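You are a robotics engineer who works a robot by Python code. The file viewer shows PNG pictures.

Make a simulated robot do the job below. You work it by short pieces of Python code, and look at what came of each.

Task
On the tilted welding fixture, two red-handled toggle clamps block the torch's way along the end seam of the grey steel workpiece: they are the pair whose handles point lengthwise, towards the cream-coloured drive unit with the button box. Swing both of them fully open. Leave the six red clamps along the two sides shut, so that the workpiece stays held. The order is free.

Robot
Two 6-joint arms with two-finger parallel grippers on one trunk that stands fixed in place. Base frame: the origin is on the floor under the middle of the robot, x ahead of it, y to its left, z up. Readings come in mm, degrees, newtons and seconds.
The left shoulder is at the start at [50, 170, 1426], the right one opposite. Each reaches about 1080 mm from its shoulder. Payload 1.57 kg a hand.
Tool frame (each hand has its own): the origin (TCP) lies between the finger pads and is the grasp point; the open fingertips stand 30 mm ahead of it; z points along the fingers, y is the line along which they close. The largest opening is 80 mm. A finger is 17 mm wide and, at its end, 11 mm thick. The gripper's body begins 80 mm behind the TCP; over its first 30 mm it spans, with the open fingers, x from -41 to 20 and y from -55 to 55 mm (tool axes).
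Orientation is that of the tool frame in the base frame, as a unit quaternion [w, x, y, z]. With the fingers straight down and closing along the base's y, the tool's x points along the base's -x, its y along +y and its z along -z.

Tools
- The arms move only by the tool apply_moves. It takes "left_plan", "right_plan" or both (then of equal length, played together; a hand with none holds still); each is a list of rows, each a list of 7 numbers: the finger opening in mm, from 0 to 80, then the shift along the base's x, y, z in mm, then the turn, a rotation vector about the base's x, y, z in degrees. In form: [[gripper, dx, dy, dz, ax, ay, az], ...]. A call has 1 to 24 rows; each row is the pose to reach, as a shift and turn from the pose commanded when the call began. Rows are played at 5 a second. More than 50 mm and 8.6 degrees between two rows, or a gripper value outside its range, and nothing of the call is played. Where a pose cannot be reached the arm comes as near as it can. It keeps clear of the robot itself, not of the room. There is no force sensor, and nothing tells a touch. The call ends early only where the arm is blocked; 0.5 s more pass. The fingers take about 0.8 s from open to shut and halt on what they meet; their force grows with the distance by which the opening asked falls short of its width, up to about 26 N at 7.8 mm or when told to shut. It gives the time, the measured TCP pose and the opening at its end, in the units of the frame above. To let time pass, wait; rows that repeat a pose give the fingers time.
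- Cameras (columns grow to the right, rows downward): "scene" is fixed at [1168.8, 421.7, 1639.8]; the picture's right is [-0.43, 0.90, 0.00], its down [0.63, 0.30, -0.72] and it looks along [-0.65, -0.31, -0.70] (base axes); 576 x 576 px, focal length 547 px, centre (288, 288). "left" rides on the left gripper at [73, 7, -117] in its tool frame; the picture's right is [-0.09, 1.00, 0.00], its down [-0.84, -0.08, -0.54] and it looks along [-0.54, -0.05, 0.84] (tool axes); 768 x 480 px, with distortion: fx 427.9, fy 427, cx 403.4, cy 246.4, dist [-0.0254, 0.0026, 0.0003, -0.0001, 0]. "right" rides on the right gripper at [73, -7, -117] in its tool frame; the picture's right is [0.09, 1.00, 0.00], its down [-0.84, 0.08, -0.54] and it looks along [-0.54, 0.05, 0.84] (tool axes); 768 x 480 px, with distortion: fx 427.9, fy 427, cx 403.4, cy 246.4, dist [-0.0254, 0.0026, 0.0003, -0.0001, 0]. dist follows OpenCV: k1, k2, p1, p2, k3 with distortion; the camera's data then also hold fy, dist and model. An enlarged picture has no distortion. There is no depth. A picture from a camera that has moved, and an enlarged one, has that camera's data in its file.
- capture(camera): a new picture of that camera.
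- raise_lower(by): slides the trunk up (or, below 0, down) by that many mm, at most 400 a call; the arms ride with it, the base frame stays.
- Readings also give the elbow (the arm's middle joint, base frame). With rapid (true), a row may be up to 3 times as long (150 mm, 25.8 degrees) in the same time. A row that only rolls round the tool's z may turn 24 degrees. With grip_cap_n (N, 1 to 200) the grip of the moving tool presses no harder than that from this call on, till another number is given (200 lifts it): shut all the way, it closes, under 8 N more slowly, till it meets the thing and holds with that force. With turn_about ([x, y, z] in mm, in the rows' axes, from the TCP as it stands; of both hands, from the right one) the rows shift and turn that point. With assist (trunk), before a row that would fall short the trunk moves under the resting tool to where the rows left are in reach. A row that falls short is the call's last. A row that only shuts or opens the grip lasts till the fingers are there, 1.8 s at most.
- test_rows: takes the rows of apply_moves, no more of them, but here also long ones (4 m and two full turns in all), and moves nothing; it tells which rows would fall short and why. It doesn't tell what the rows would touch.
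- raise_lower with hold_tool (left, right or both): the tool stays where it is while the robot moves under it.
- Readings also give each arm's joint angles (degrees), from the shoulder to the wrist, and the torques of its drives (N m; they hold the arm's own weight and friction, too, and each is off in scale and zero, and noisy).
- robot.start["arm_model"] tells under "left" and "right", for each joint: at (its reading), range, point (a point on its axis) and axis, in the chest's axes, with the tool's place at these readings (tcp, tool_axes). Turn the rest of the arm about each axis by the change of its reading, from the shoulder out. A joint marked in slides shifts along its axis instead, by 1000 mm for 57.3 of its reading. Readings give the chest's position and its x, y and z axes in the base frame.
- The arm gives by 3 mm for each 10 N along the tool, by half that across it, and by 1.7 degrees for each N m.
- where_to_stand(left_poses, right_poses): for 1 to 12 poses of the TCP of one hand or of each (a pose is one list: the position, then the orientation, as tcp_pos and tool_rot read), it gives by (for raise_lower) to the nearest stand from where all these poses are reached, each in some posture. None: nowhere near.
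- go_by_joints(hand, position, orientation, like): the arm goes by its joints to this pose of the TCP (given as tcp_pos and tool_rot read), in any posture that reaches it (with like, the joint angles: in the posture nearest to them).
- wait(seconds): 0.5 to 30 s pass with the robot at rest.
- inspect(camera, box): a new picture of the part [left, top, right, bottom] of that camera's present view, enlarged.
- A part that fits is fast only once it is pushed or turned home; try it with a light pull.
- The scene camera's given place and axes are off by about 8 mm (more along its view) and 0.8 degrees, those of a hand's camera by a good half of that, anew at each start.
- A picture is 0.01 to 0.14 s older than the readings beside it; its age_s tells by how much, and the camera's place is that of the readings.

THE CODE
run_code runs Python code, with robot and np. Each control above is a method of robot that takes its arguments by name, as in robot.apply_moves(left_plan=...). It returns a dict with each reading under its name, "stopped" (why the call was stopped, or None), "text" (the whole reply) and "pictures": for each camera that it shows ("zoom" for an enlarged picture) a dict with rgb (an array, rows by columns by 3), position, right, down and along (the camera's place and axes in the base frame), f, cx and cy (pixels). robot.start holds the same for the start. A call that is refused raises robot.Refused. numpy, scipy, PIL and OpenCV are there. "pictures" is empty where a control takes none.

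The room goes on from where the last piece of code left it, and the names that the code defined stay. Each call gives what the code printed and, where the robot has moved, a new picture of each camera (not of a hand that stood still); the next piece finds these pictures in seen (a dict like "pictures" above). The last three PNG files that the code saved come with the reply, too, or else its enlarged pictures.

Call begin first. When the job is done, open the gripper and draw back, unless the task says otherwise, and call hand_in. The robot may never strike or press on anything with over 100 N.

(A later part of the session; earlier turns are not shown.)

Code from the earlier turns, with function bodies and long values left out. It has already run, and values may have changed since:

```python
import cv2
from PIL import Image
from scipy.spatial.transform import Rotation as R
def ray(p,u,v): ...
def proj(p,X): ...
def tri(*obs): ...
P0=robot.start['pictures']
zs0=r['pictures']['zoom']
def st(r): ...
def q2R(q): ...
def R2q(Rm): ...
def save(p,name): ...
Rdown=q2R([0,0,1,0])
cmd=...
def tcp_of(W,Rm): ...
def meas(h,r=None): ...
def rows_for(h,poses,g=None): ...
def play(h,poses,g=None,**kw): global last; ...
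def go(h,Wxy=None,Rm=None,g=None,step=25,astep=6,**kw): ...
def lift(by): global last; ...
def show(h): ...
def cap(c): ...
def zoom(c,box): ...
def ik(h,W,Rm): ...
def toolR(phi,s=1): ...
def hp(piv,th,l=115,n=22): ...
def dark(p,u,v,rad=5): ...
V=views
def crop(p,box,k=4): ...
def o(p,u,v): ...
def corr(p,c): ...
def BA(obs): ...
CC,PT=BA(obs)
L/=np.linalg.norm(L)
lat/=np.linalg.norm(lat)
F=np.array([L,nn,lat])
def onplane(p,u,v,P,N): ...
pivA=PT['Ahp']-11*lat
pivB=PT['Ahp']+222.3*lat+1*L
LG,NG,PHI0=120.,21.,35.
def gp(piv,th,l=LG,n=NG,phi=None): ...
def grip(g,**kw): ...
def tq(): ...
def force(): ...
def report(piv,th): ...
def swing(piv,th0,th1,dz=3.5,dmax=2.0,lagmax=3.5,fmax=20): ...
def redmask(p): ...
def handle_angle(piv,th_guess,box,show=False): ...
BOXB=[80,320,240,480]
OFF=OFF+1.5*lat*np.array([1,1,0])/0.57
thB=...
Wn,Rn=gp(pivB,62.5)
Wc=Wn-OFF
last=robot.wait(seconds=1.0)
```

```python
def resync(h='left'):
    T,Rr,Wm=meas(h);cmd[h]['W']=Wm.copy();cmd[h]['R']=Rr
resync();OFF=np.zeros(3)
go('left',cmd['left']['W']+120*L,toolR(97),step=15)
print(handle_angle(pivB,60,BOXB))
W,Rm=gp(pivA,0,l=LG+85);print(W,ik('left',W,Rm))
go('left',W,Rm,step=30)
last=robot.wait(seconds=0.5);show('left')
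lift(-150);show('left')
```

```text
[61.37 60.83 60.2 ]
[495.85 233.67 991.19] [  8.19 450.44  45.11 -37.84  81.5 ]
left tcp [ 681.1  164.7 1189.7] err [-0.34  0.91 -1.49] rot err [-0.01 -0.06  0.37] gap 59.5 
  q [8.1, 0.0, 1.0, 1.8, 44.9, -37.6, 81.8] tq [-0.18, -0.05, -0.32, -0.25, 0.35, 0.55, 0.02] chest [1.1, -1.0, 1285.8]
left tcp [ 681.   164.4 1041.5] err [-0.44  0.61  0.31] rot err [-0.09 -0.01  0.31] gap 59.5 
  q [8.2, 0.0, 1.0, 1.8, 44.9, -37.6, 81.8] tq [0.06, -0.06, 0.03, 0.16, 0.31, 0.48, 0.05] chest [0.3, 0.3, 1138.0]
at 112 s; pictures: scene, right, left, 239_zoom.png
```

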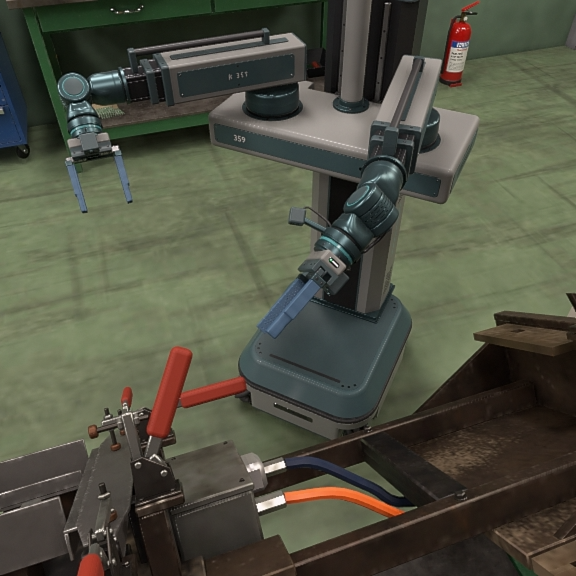

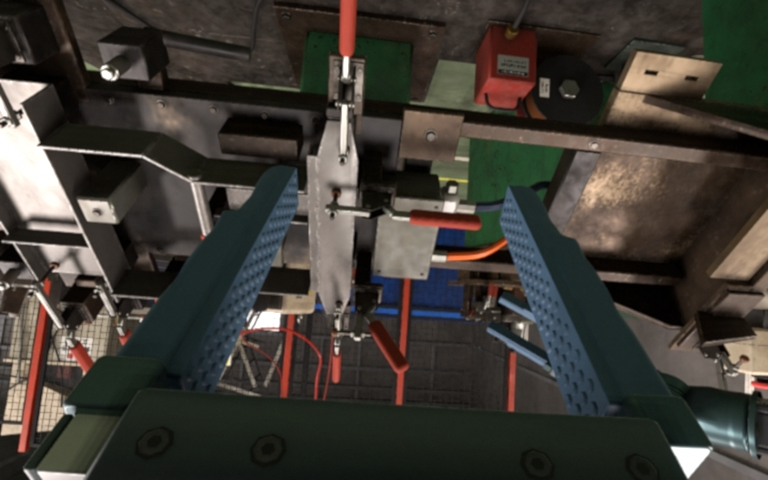

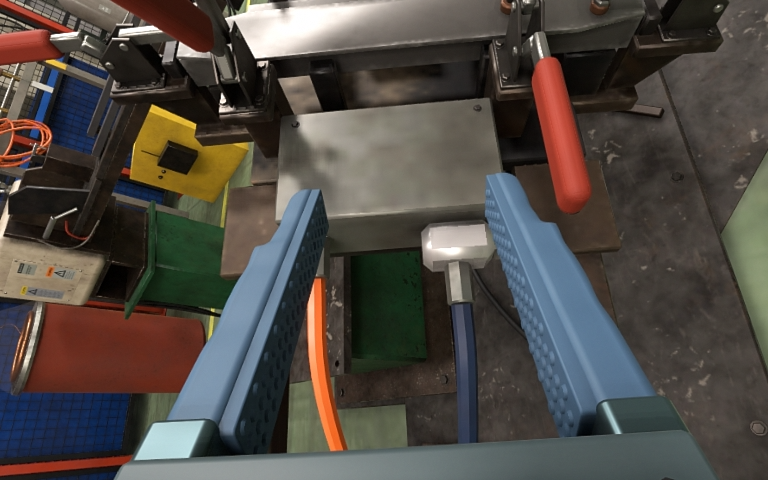

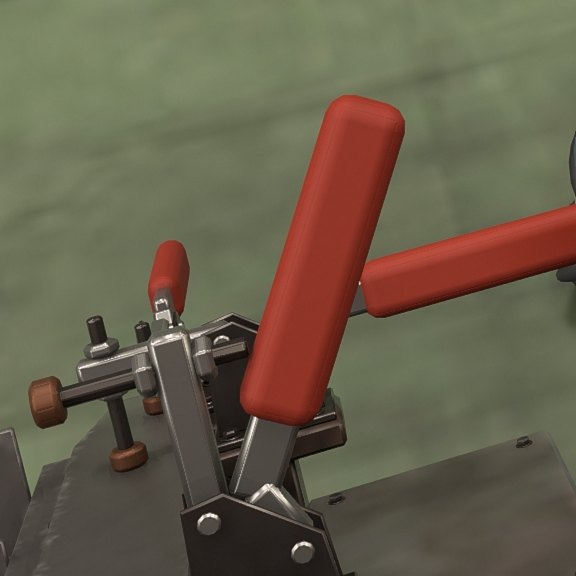

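```python
W,Rm=gp(pivA,0)
lift(W[2]-meas('left')[2][2]+15);last=robot.wait(seconds=0.5)
lift(W[2]-meas('left')[2][2]);last=robot.wait(seconds=0.5);show('left');print(F@(meas('left')[0]-pivA))
c=F@(meas('left')[0]-pivA)
assert abs(c[2])<5 and abs(c[1]-21)<5
resync()
go('left',W,Rm,step=12)
last=robot.wait(seconds=0.5);show('left');print(F@(meas('left')[0]-pivA))
pl=corr(cap('left'),CC['left'])
print(proj(pl,[hp(pivA,0,147,21),hp(pivA,0,120,21),hp(pivA,0,39,21),PT['sAp'],PT['sAm']]))
```

```text
left tcp [681.4 164.3 896. ] err [-0.04  0.51 -0.14] rot err [0.03 0.08 0.24] gap 59.5 
  q [8.1, 0.0, 1.0, 1.8, 44.9, -37.6, 81.9] tq [-0.07, -0.03, -0.03, 0.05, 0.37, 0.52, 0.01] chest [-0.0, -0.1, 992.1]
[205.4   20.82   0.28]
left tcp [741.6 103.9 895.9] err [ 0.37  0.53 -0.4 ] rot err [-0.18  0.06 -0.14] gap 59.5 
  q [0.4, 0.0, 2.6, 3.3, 37.1, -32.8, 91.4] tq [0.34, -0.04, -0.15, -0.35, 0.3, 0.63, 0.0] chest [0.1, -0.2, 992.1]
[120.12  20.55   0.45]
[[408.89 328.11]
 [403.91 242.69]
 [392.68  50.28]
 [344.92 249.52]
 [343.41 117.6 ]]
at 118 s; pictures: scene, right, left
```

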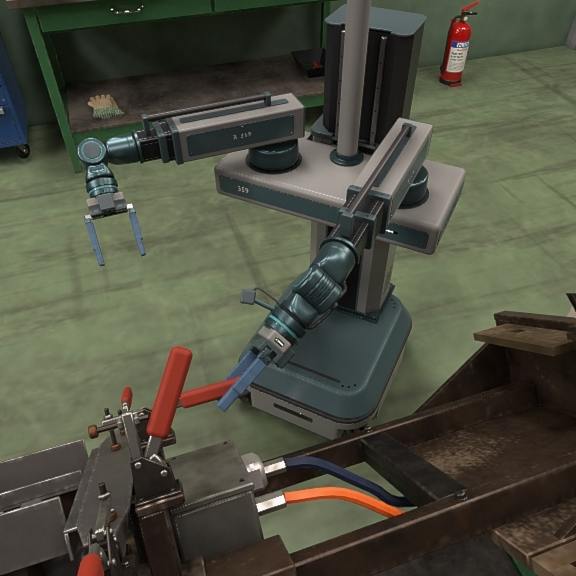

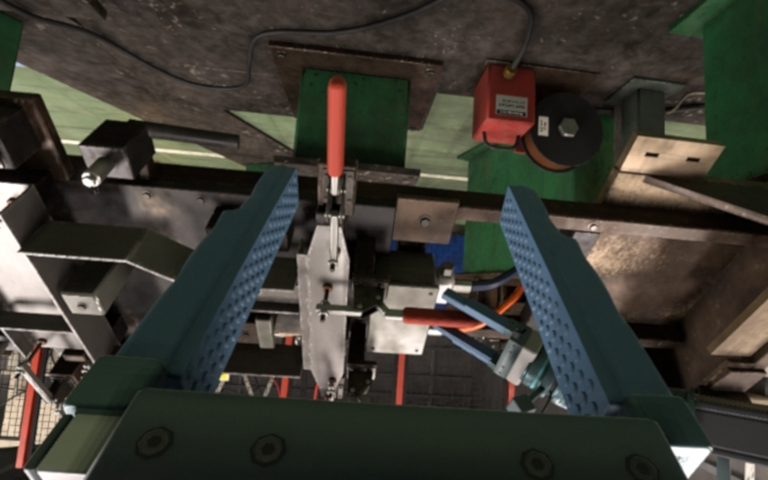

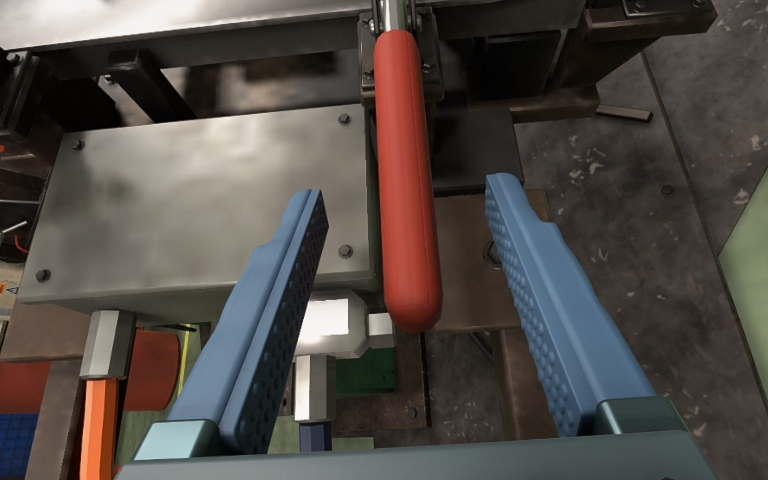

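```python
pivA=pivA-1.2*lat
latH=lat*np.array([1,1,0])/(1-lat[2]**2)
def swing2(piv,th0,th1,dz=3.5,dmax=2.0,lagmax=3.5,fmax=20):
    th=th0;c=cmd['left']
    while th<th1-1e-3:
        z=gp(piv,th)[0][2];slope=(gp(piv,th+0.5)[0][2]-z)/0.5
        d=min(dmax,dz/max(abs(slope),1e-3),th1-th)
        Wn,Rn=gp(piv,th+d)
        by=(z+Wn[2])/2-c['W'][2]
        if by>0.8: lift(by)
        Wc=Wn.copy();Wc[2]=c['W'][2]
        play('left',[(Wc,Rn)]*2)
        th+=d;a=report(piv,th);f=force()
        if th-a>lagmax or f[0]>fmax or abs(f[1])>30: print('resisting');break
        # pull the tracked command toward what is measured, and ease the side load
        T,Rr,Wm=meas('left')
        e=(Rr*c['R'].inv()).as_rotvec();c['R']=R.from_rotvec(0.25*e)*c['R']
        c['W'][2]+=0.25*(Wm[2]-c['W'][2])
        c['W']=c['W']+latH*np.clip(-0.06*f[1],-0.8,0.8)+0.15*L*(L@(Wm-c['W']))
    return th
W,Rm=gp(pivA,0);go('left',W,Rm)
grip(0);last=robot.wait(seconds=0.5);report(pivA,0)
thA=swing2(pivA,0,30)
z=zoom('scene',[60,280,300,520])
```

```text
th   0.0 meas   0.9 rho  122.3 lat -2.2 rot [-0.2  0.1  0.1] gap 16.9 F [  7.  -13.9] tq [2.   3.89]
th   0.9 meas   1.0 rho  122.3 lat -2.2 rot [-0.2  0.1 -0.6] gap 16.9 F [ 3.5 -8.9] tq [1.18 4.04]
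th   1.8 meas   1.7 rho  123.4 lat -1.5 rot [-0.2  0.3 -0.4] gap 16.9 F [-0.6 -2. ] tq [1.75 1.73]
th   2.7 meas   2.8 rho  121.5 lat -1.6 rot [-0.2  0.3 -0.5] gap 16.9 F [ 0.7 -5.5] tq [1.83 2.69]
th   3.6 meas   3.6 rho  123.3 lat -2.0 rot [-0.2  0.2 -0.5] gap 16.9 F [ 1.2 -3.4] tq [0.4  0.43]
th   4.5 meas   4.6 rho  121.8 lat -0.4 rot [-0.2  0.1 -0.1] gap 16.9 F [ 3.9 -3. ] tq [-1.48  1.81]
th   5.4 meas   5.9 rho  123.0 lat -1.8 rot [-0.3  0.2 -0. ] gap 16.9 F [ 3.7 -3.2] tq [-1.12  2.45]
th   6.4 meas   6.3 rho  122.9 lat -0.8 rot [-0.3  0.2 -0.1] gap 16.9 F [1.  0.2] tq [-1.66  1.21]
th   7.3 meas   8.0 rho  122.8 lat -2.5 rot [-0.2  0.3  0. ] gap 16.9 F [2.3 2.5] tq [-1.44  1.42]
th   8.3 meas   9.0 rho  124.2 lat  0.2 rot [-0.2  0.1  0.1] gap 16.9 F [1.  3.1] tq [-1.16  0.73]
th   9.2 meas   9.1 rho  121.9 lat -1.0 rot [-0.2  0.3 -0.5] gap 16.9 F [-0.1  6.2] tq [-1.32  0.33]
th  10.2 meas   9.9 rho  122.9 lat -0.5 rot [-0.2  0.2 -0.3] gap 16.9 F [-0.8  4.6] tq [-0.24  0.73]
th  11.2 meas  11.9 rho  120.6 lat -2.6 rot [-0.2  0.3 -0.1] gap 16.9 F [-2.4  3.3] tq [1.29 0.61]
th  12.2 meas  11.4 rho  123.0 lat -1.8 rot [-0.2  0.3 -0.2] gap 16.9 F [-2.5  1.8] tq [1.3  1.28]
th  13.2 meas  13.5 rho  123.1 lat -1.9 rot [-0.3  0.2  0.1] gap 16.9 F [-2.6  2.1] tq [1.99 0.16]
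th  14.3 meas  14.1 rho  122.8 lat -0.6 rot [-0.4  0.2 -0.1] gap 16.9 F [-2.7  3.1] tq [ 1.38 -0.02]
th  15.3 meas  15.1 rho  122.7 lat -2.0 rot [-0.2  0.3 -0. ] gap 16.9 F [-2.7  3.4] tq [ 1.72 -0.4 ]
th  16.4 meas  16.0 rho  122.4 lat -1.7 rot [-0.2  0.2  0.1] gap 16.9 F [-3.1  2.2] tq [ 2.46 -0.69]
th  17.4 meas  17.0 rho  122.0 lat -1.5 rot [-0.2  0.2  0.1] gap 16.9 F [-1.5  2.7] tq [2.37 1.41]
th  18.5 meas  18.2 rho  121.8 lat -1.7 rot [-0.3  0.5  0.3] gap 16.9 F [-2.6  2.5] tq [2.58 0.01]
th  19.7 meas  19.9 rho  122.1 lat -1.3 rot [-0.2  0.3  0.5] gap 16.9 F [-0.2  0.9] tq [1.54 1.02]
th  20.8 meas  21.1 rho  122.7 lat -2.3 rot [-0.1  0.2  0.3] gap 16.9 F [0.8 0.5] tq [2.15 0.77]
th  22.0 meas  21.9 rho  123.6 lat -1.5 rot [-0.2  0.4  0.1] gap 16.9 F [0.6 4.7] tq [-1.17  1.27]
th  23.2 meas  22.6 rho  123.3 lat -2.9 rot [-0.1  0.3  0. ] gap 16.9 F [0.  7.2] tq [-1.89 -0.24]
th  24.4 meas  24.3 rho  122.7 lat -2.3 rot [-0.3  0.3  0.3] gap 16.9 F [0.3 5.6] tq [-2.71  1.92]
th  25.7 meas  25.8 rho  122.7 lat -2.2 rot [-0.2  0.4  0.3] gap 16.9 F [2.8 5.6] tq [-1.37  2.46]
th  26.9 meas  26.8 rho  122.3 lat -3.3 rot [-0.2  0.2  0.4] gap 17.0 F [1.5 5.4] tq [-1.09  2.44]
th  28.3 meas  27.7 rho  123.6 lat -2.5 rot [-0.1  0.3  0.2] gap 17.0 F [4.  3.3] tq [-1.78  3.68]
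th  29.7 meas  29.8 rho  122.2 lat -3.8 rot [-0.2  0.2  0.1] gap 17.0 F [3.2 5.4] tq [-1.57  2.79]
th  30.0 meas  30.8 rho  122.8 lat -2.3 rot [-0.3  0.3  0.6] gap 17.0 F [ 6.1 -3.7] tq [0.51 5.03]
at 157 s; pictures: scene, right, left, 345_zoom.png
```

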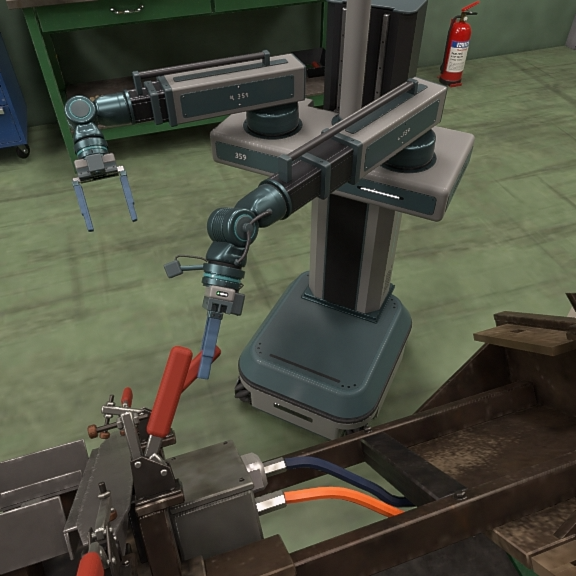

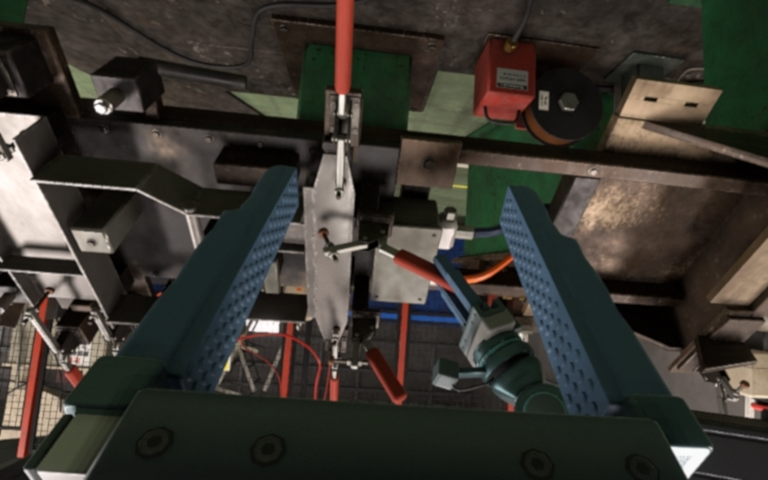

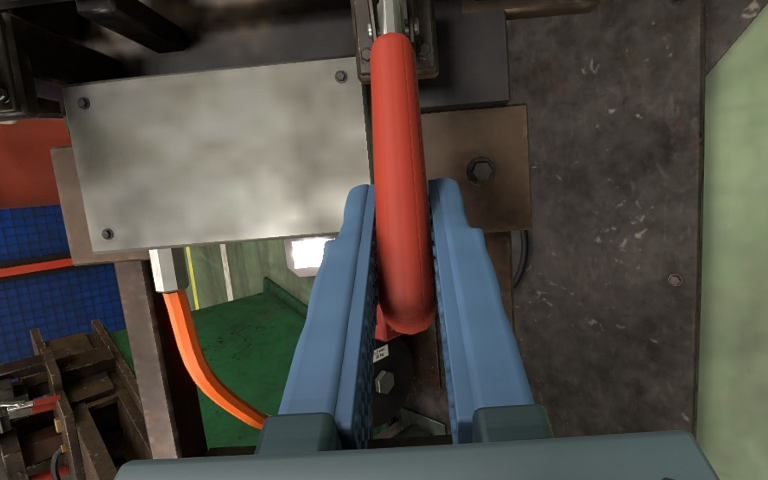

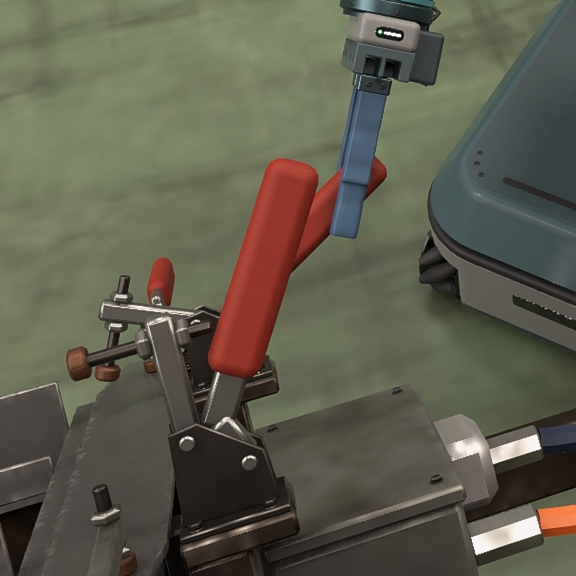

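```python
thA=swing2(pivA,thA,57)
def red_tip():
    p=cap('right');q=corr(p,CC['right']);uv=proj(q,hp(pivA,60,60,21))[0]
    z=zoom('right',[uv[0]-80,uv[1]-60,uv[0]+80,uv[1]+60]);return z
zz=[]
for t in range(58,66):
    thA=swing2(pivA,thA,t,lagmax=9,fmax=99)
    z=zoom('scene',[120,330,230,440]);m=redmask(z);vv,uu=np.nonzero(m);
    print('   left edge of red at rows 300,330,360:',[int(np.nonzero(m[k,100:])[0].min()+100) if m[k,100:].any() else None for k in(300,330,360)])
    if force()[0]>11:break
save(z,'a1.png');save(red_tip(),'a2.png')
```

```text
th  31.4 meas  32.1 rho  123.0 lat -1.0 rot [-0.2  0.1  0. ] gap 17.1 F [ 4.  -1.8] tq [0.16 4.18]
th  32.9 meas  33.2 rho  122.7 lat -2.4 rot [-0.3  0.2 -0.4] gap 17.1 F [1.6 5. ] tq [-2.02  2.22]
th  34.5 meas  35.0 rho  123.0 lat -1.9 rot [-0.2  0.3 -0.1] gap 16.9 F [1.6 5.7] tq [-0.12  2.04]
th  36.1 meas  37.1 rho  122.5 lat -1.3 rot [-0.3  0.  -0.2] gap 17.2 F [1.6 4.4] tq [-0.7   2.99]
th  37.8 meas  37.9 rho  121.4 lat -2.1 rot [-0.4  0.1 -0.4] gap 17.2 F [-0.9 10.4] tq [-2.03  1.3 ]
th  39.7 meas  40.0 rho  122.7 lat -2.4 rot [-0.1  0.2 -0.3] gap 17.0 F [-0.3  8.3] tq [-0.49  1.27]
th  41.6 meas  41.9 rho  122.1 lat -3.4 rot [-0.2  0.2 -0.3] gap 17.2 F [-0.3  7.5] tq [-0.18  2.02]
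th  43.6 meas  44.9 rho  122.2 lat -3.1 rot [-0.3  0.1 -0.1] gap 17.2 F [-0.5  3.6] tq [1.31 1.46]
th  45.6 meas  46.7 rho  122.4 lat -2.0 rot [-0.2  0.3 -0. ] gap 17.2 F [-0.2  1.7] tq [2.05 2.06]
th  47.6 meas  48.2 rho  121.9 lat -3.0 rot [-0.3  0.2  0.2] gap 17.2 F [-0.9  2.5] tq [2.76 1.05]
th  49.6 meas  50.0 rho  122.1 lat -2.1 rot [-0.3  0.   0. ] gap 17.2 F [-1.8  1. ] tq [ 3.84 -0.06]
th  51.6 meas  52.9 rho  121.9 lat -2.0 rot [-0.4  0.2  0.3] gap 17.1 F [-1.3 -4. ] tq [ 4.61 -0.45]
th  53.6 meas  53.9 rho  122.8 lat -1.3 rot [-0.2  0.3  0.1] gap 17.1 F [-1.2 -2.2] tq [ 2.81 -0.05]
th  55.6 meas  56.3 rho  121.4 lat -2.8 rot [-0.2  0.1  0. ] gap 17.2 F [-0.6 -3.9] tq [2.86 0.19]
th  57.0 meas  57.4 rho  122.6 lat -2.9 rot [-0.2  0.1  0.3] gap 17.2 F [-2.8 -5.7] tq [ 2.54 -1.44]
th  58.0 meas  58.8 rho  121.1 lat -2.3 rot [-0.2  0.2  0.5] gap 17.3 F [-3.  -6.8] tq [ 1.54 -2.3 ]
   left edge of red at rows 300,330,360: [151, 156, 187]
th  59.0 meas  59.4 rho  122.0 lat -2.7 rot [-0.2  0.2  0.1] gap 17.4 F [ -1.8 -14.3] tq [ 1.16 -0.96]
   left edge of red at rows 300,330,360: [150, 154, 187]
th  60.0 meas  59.8 rho  122.5 lat -3.0 rot [-0.2 -0.1 -0.5] gap 17.3 F [-1.6 -9.8] tq [ 0.58 -0.2 ]
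   left edge of red at rows 300,330,360: [150, 154, 187]
th  61.0 meas  60.0 rho  125.1 lat -4.0 rot [-0.1 -0.2 -0.2] gap 17.3 F [  2.6 -12.7] tq [-2.25  4.21]
   left edge of red at rows 300,330,360: [150, 154, 187]
th  62.0 meas  59.8 rho  126.8 lat -2.2 rot [ 0.  -0.  -0.4] gap 17.3 F [ 5.2 -8.3] tq [-5.69  5.79]
   left edge of red at rows 300,330,360: [150, 154, 187]
th  63.0 meas  60.6 rho  125.9 lat -3.5 rot [-0.   0.   0.1] gap 17.4 F [10.1 -7.1] tq [-8.24  9.66]
   left edge of red at rows 300,330,360: [150, 154, 187]
th  64.0 meas  61.4 rho  127.5 lat -3.1 rot [-0.2  0.1  0.5] gap 17.3 F [13.7 -3.8] tq [-10.22  11.16]
   left edge of red at rows 300,330,360: [150, 154, 187]
at 182 s; pictures: scene, right, left, a1.png, a2.png
```

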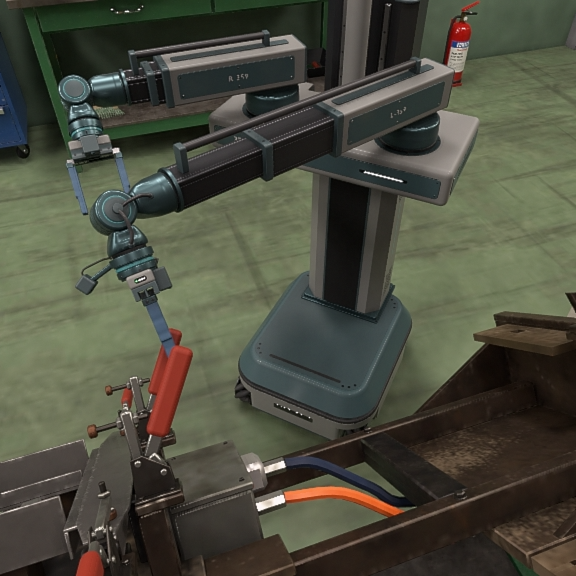

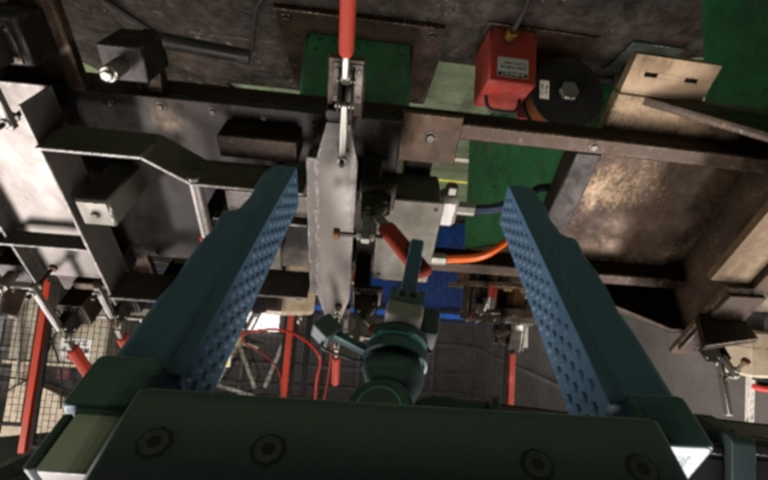

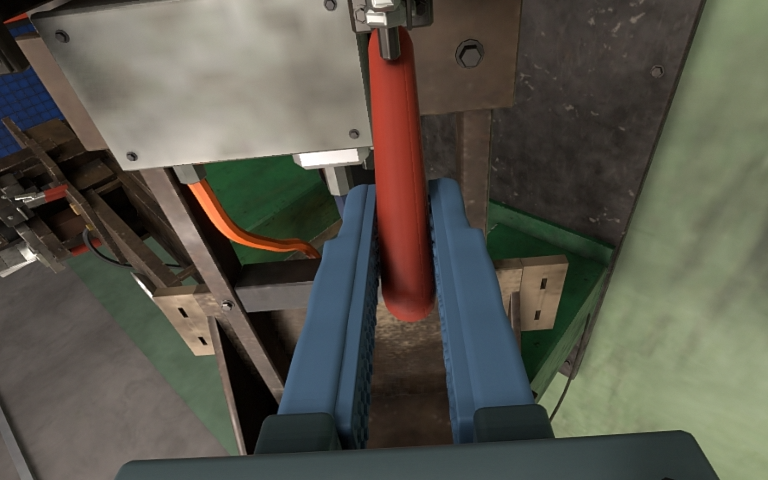

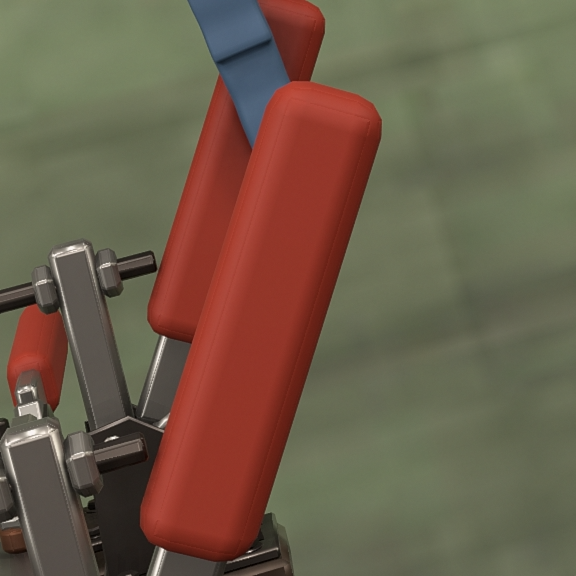

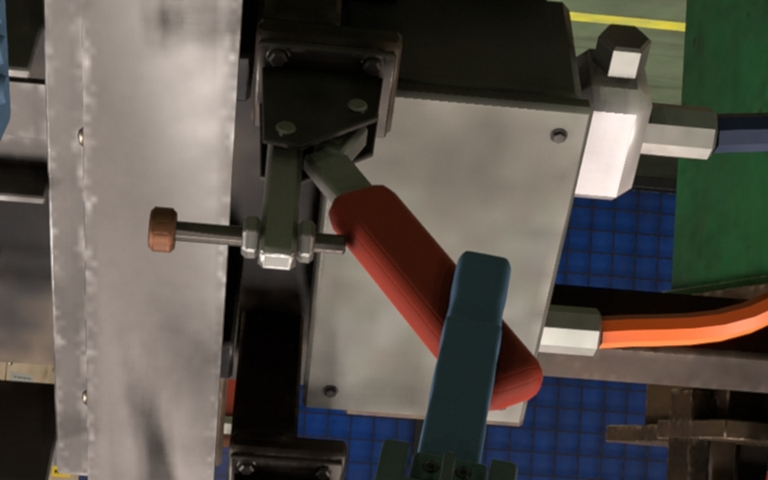

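```python
Wn,Rn=gp(pivA,62.5);Wc=Wn.copy();Wc[2]=cmd['left']['W'][2]
play('left',[(Wc,Rn)]*2);report(pivA,62.5)
grip(80);last=robot.wait(seconds=1.0);report(pivA,62.5)
resync()
go('left',cmd['left']['W']+130*L,toolR(95),step=15)
last=robot.wait(seconds=0.5);print(F@(meas('left')[0]-pivA))
z=zoom('scene',[120,330,230,440]);m=redmask(z)
print([int(np.nonzero(m[k,100:])[0].min()+100) for k in(300,330,360)])
```

```text
th  62.5 meas  61.6 rho  127.6 lat -3.1 rot [-0.3  0.3  0.9] gap 17.3 F [13.1 -1.7] tq [-9.74  9.07]
th  62.5 meas  64.2 rho  124.3 lat -11.5 rot [ 2.3 -0.2  0.3] gap 79.9 F [0.2 0.6] tq [ 0.02 -0.27]
[153.79 116.92  -0.55]
[150, 154, 187]
at 188 s; pictures: scene, left, 427_zoom.png
```

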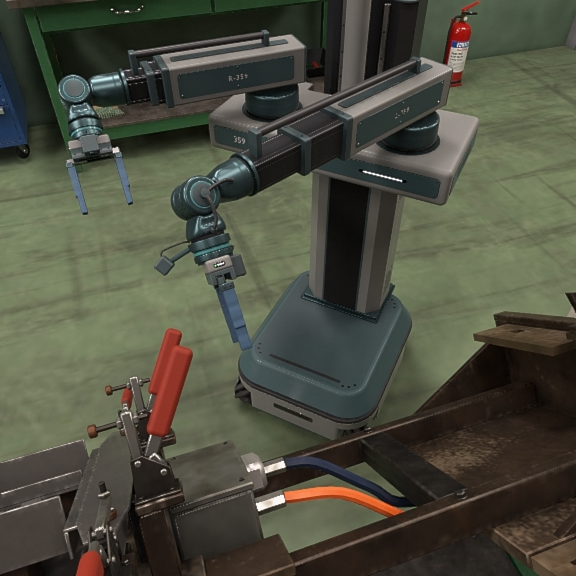

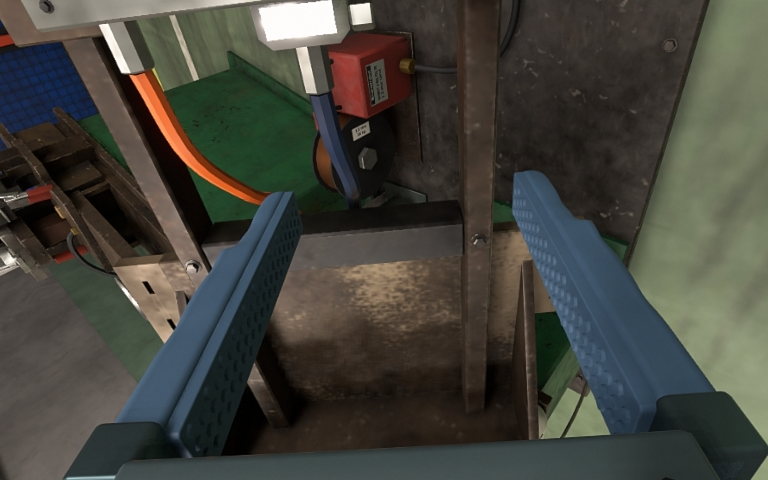

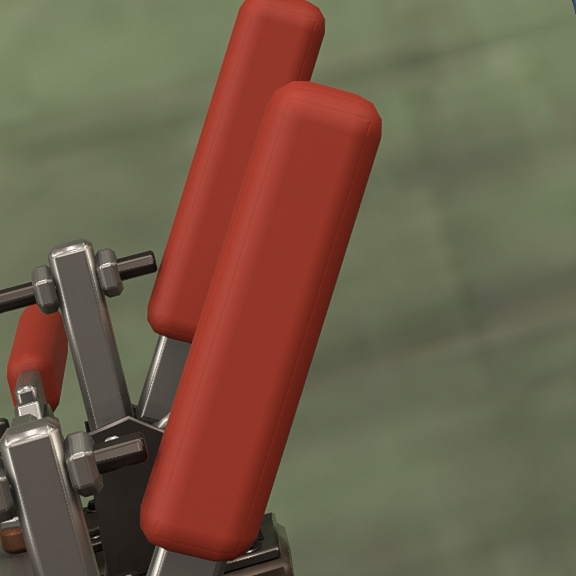

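```python
lift(1424-last['chest position'][2])
go('left',[520,220],R.from_euler('z',90,degrees=True)*Rdown,step=30)
last=robot.wait(seconds=3)
ref=V['r4'];save(ref,'before.png')
Rr=cmd['right']['R']
now=cap('right');save(now,'after.png')
go('right',None,R.from_euler('z',15,degrees=True)*R.from_euler('y',-20,degrees=True)*Rdown,step=30)
last=robot.wait(seconds=1)
save(zoom('scene',[40,310,300,570]),'final.png');print(handle_angle(pivB,60,BOXB))
```

```text
[61.65 60.79 60.52]
at 202 s; pictures: scene, right, left, before.png, after.png, final.png
```

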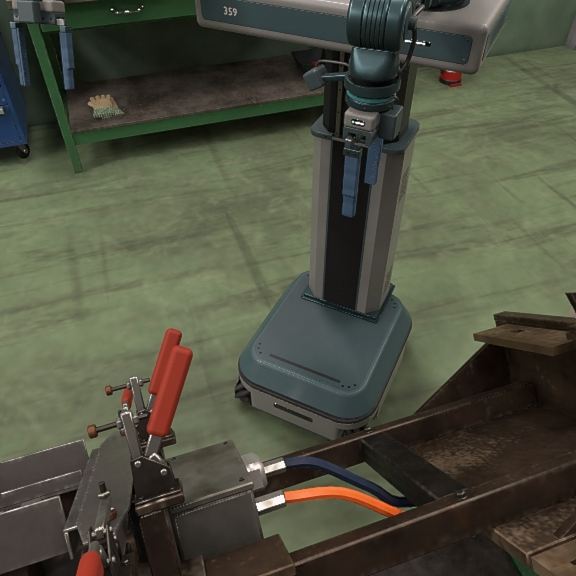

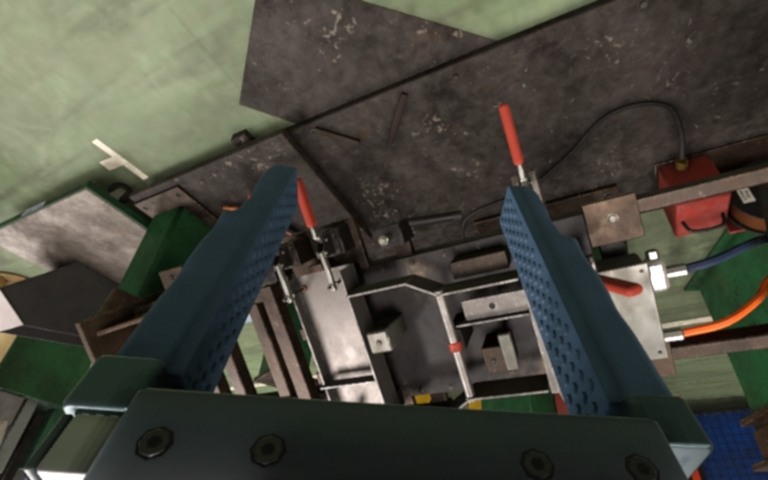

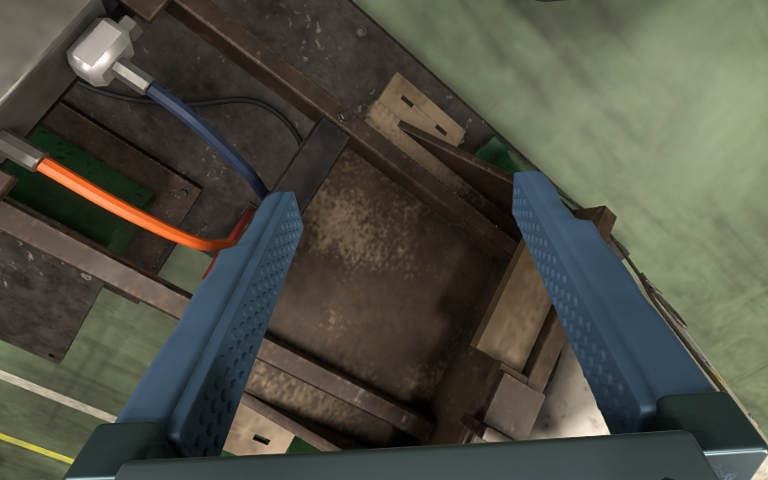

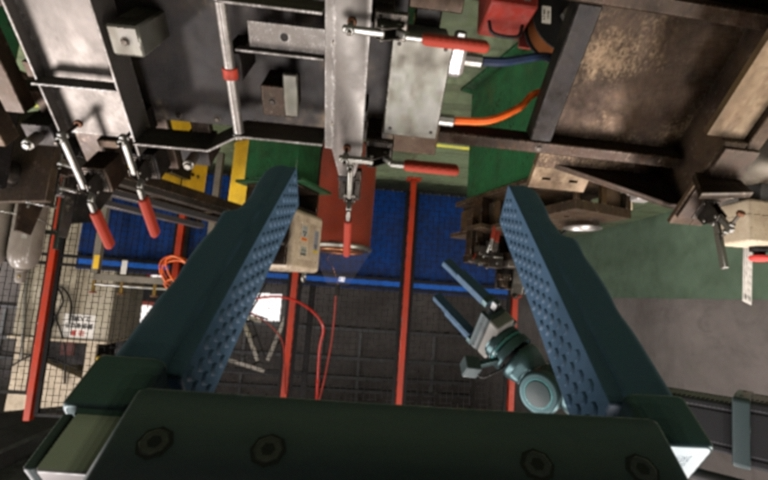

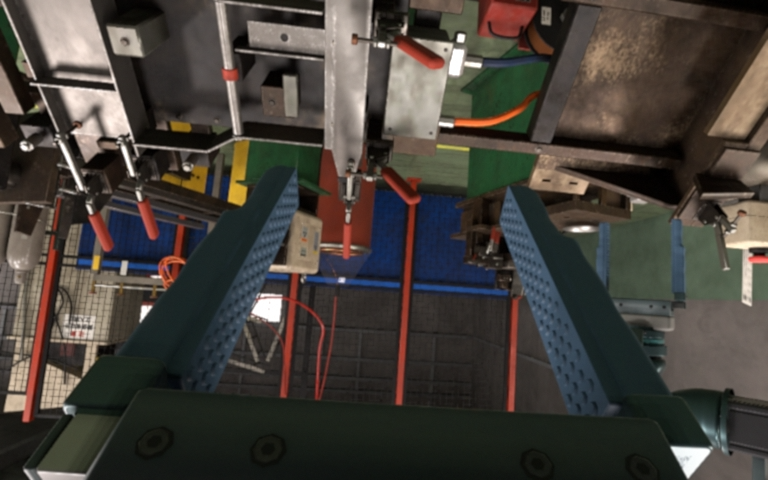

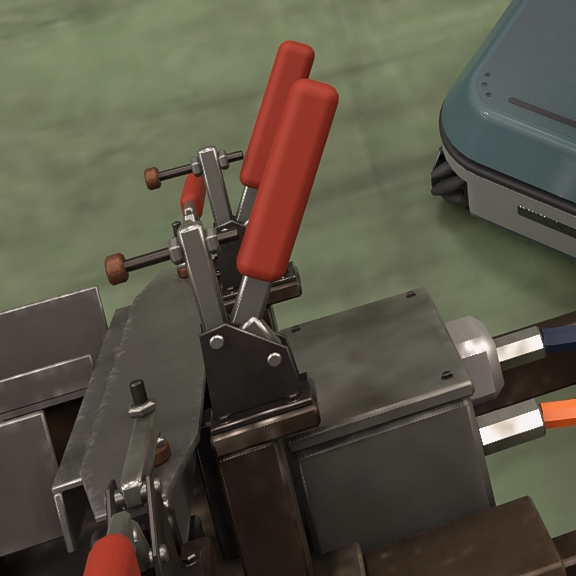

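```python
z1=zoom('scene',[50,350,300,576])
a=zs0['rgb'];b=z1['rgb']
Image.fromarray(np.hstack([a,b])).save('cmp.png')
g0=cv2.cvtColor(a,cv2.COLOR_RGB2GRAY);g1=cv2.cvtColor(b,cv2.COLOR_RGB2GRAY)
Image.fromarray(np.dstack([g0,g1,g1])).resize((1000,1000)).save('ov.png')
s0=P0['scene']['rgb'];s1=cap('scene')['rgb']
g0=cv2.cvtColor(s0,cv2.COLOR_RGB2GRAY);g1=cv2.cvtColor(s1,cv2.COLOR_RGB2GRAY)
Image.fromarray(np.dstack([g0,g1,g1])).resize((1000,1000)).save('ov2.png')
```

```text
at 202 s; pictures: cmp.png, ov.png, ov2.png
```

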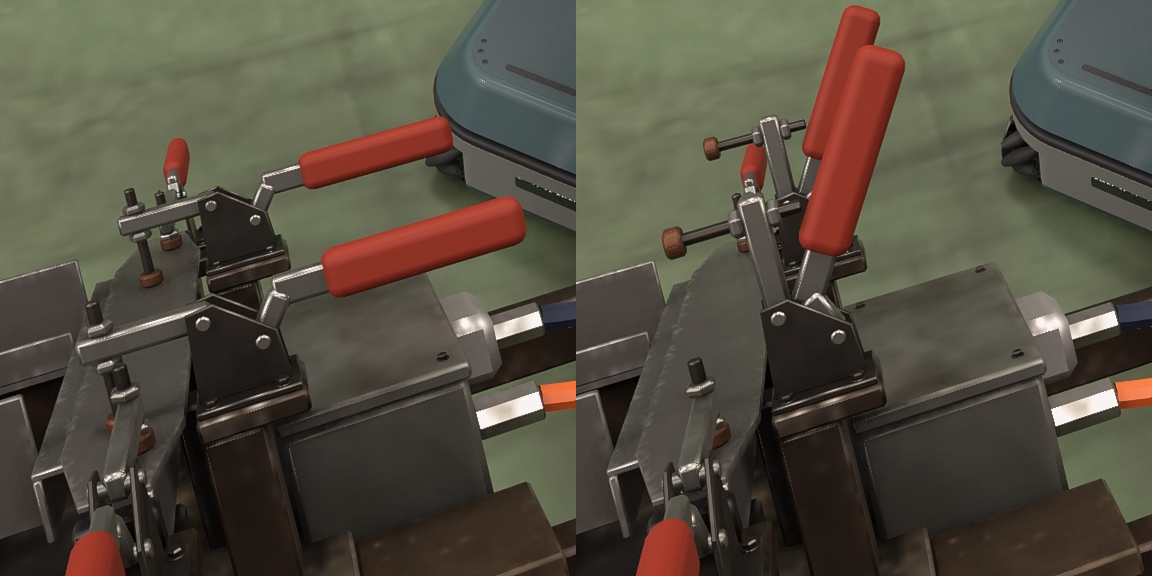

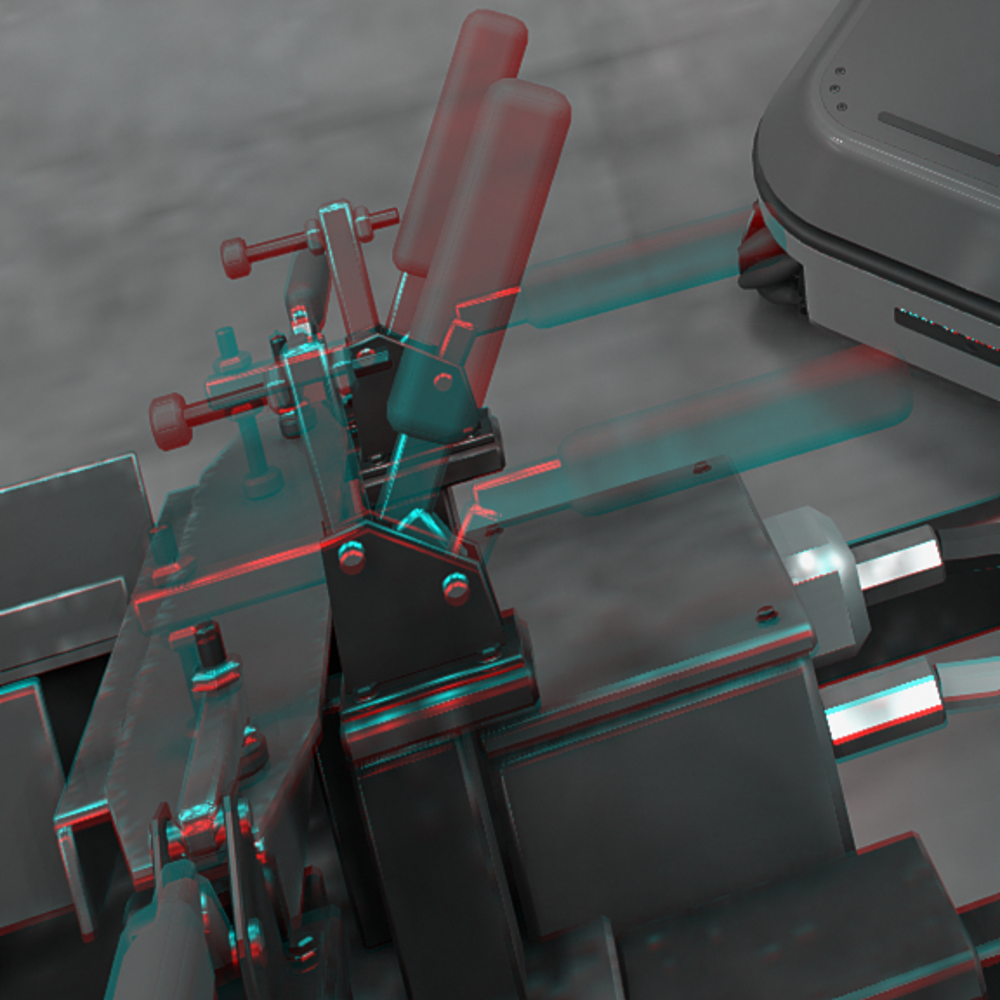

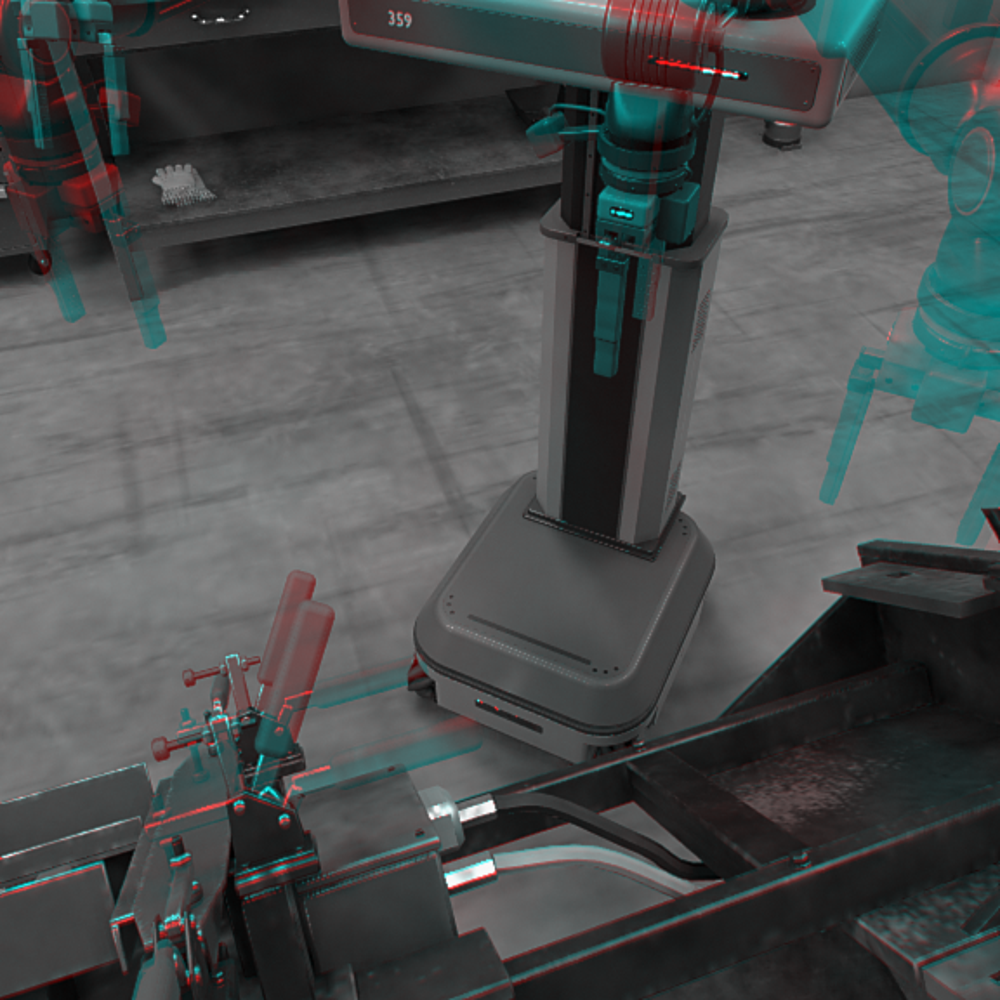

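Request:
hand_in()

```text
Handed in.
```

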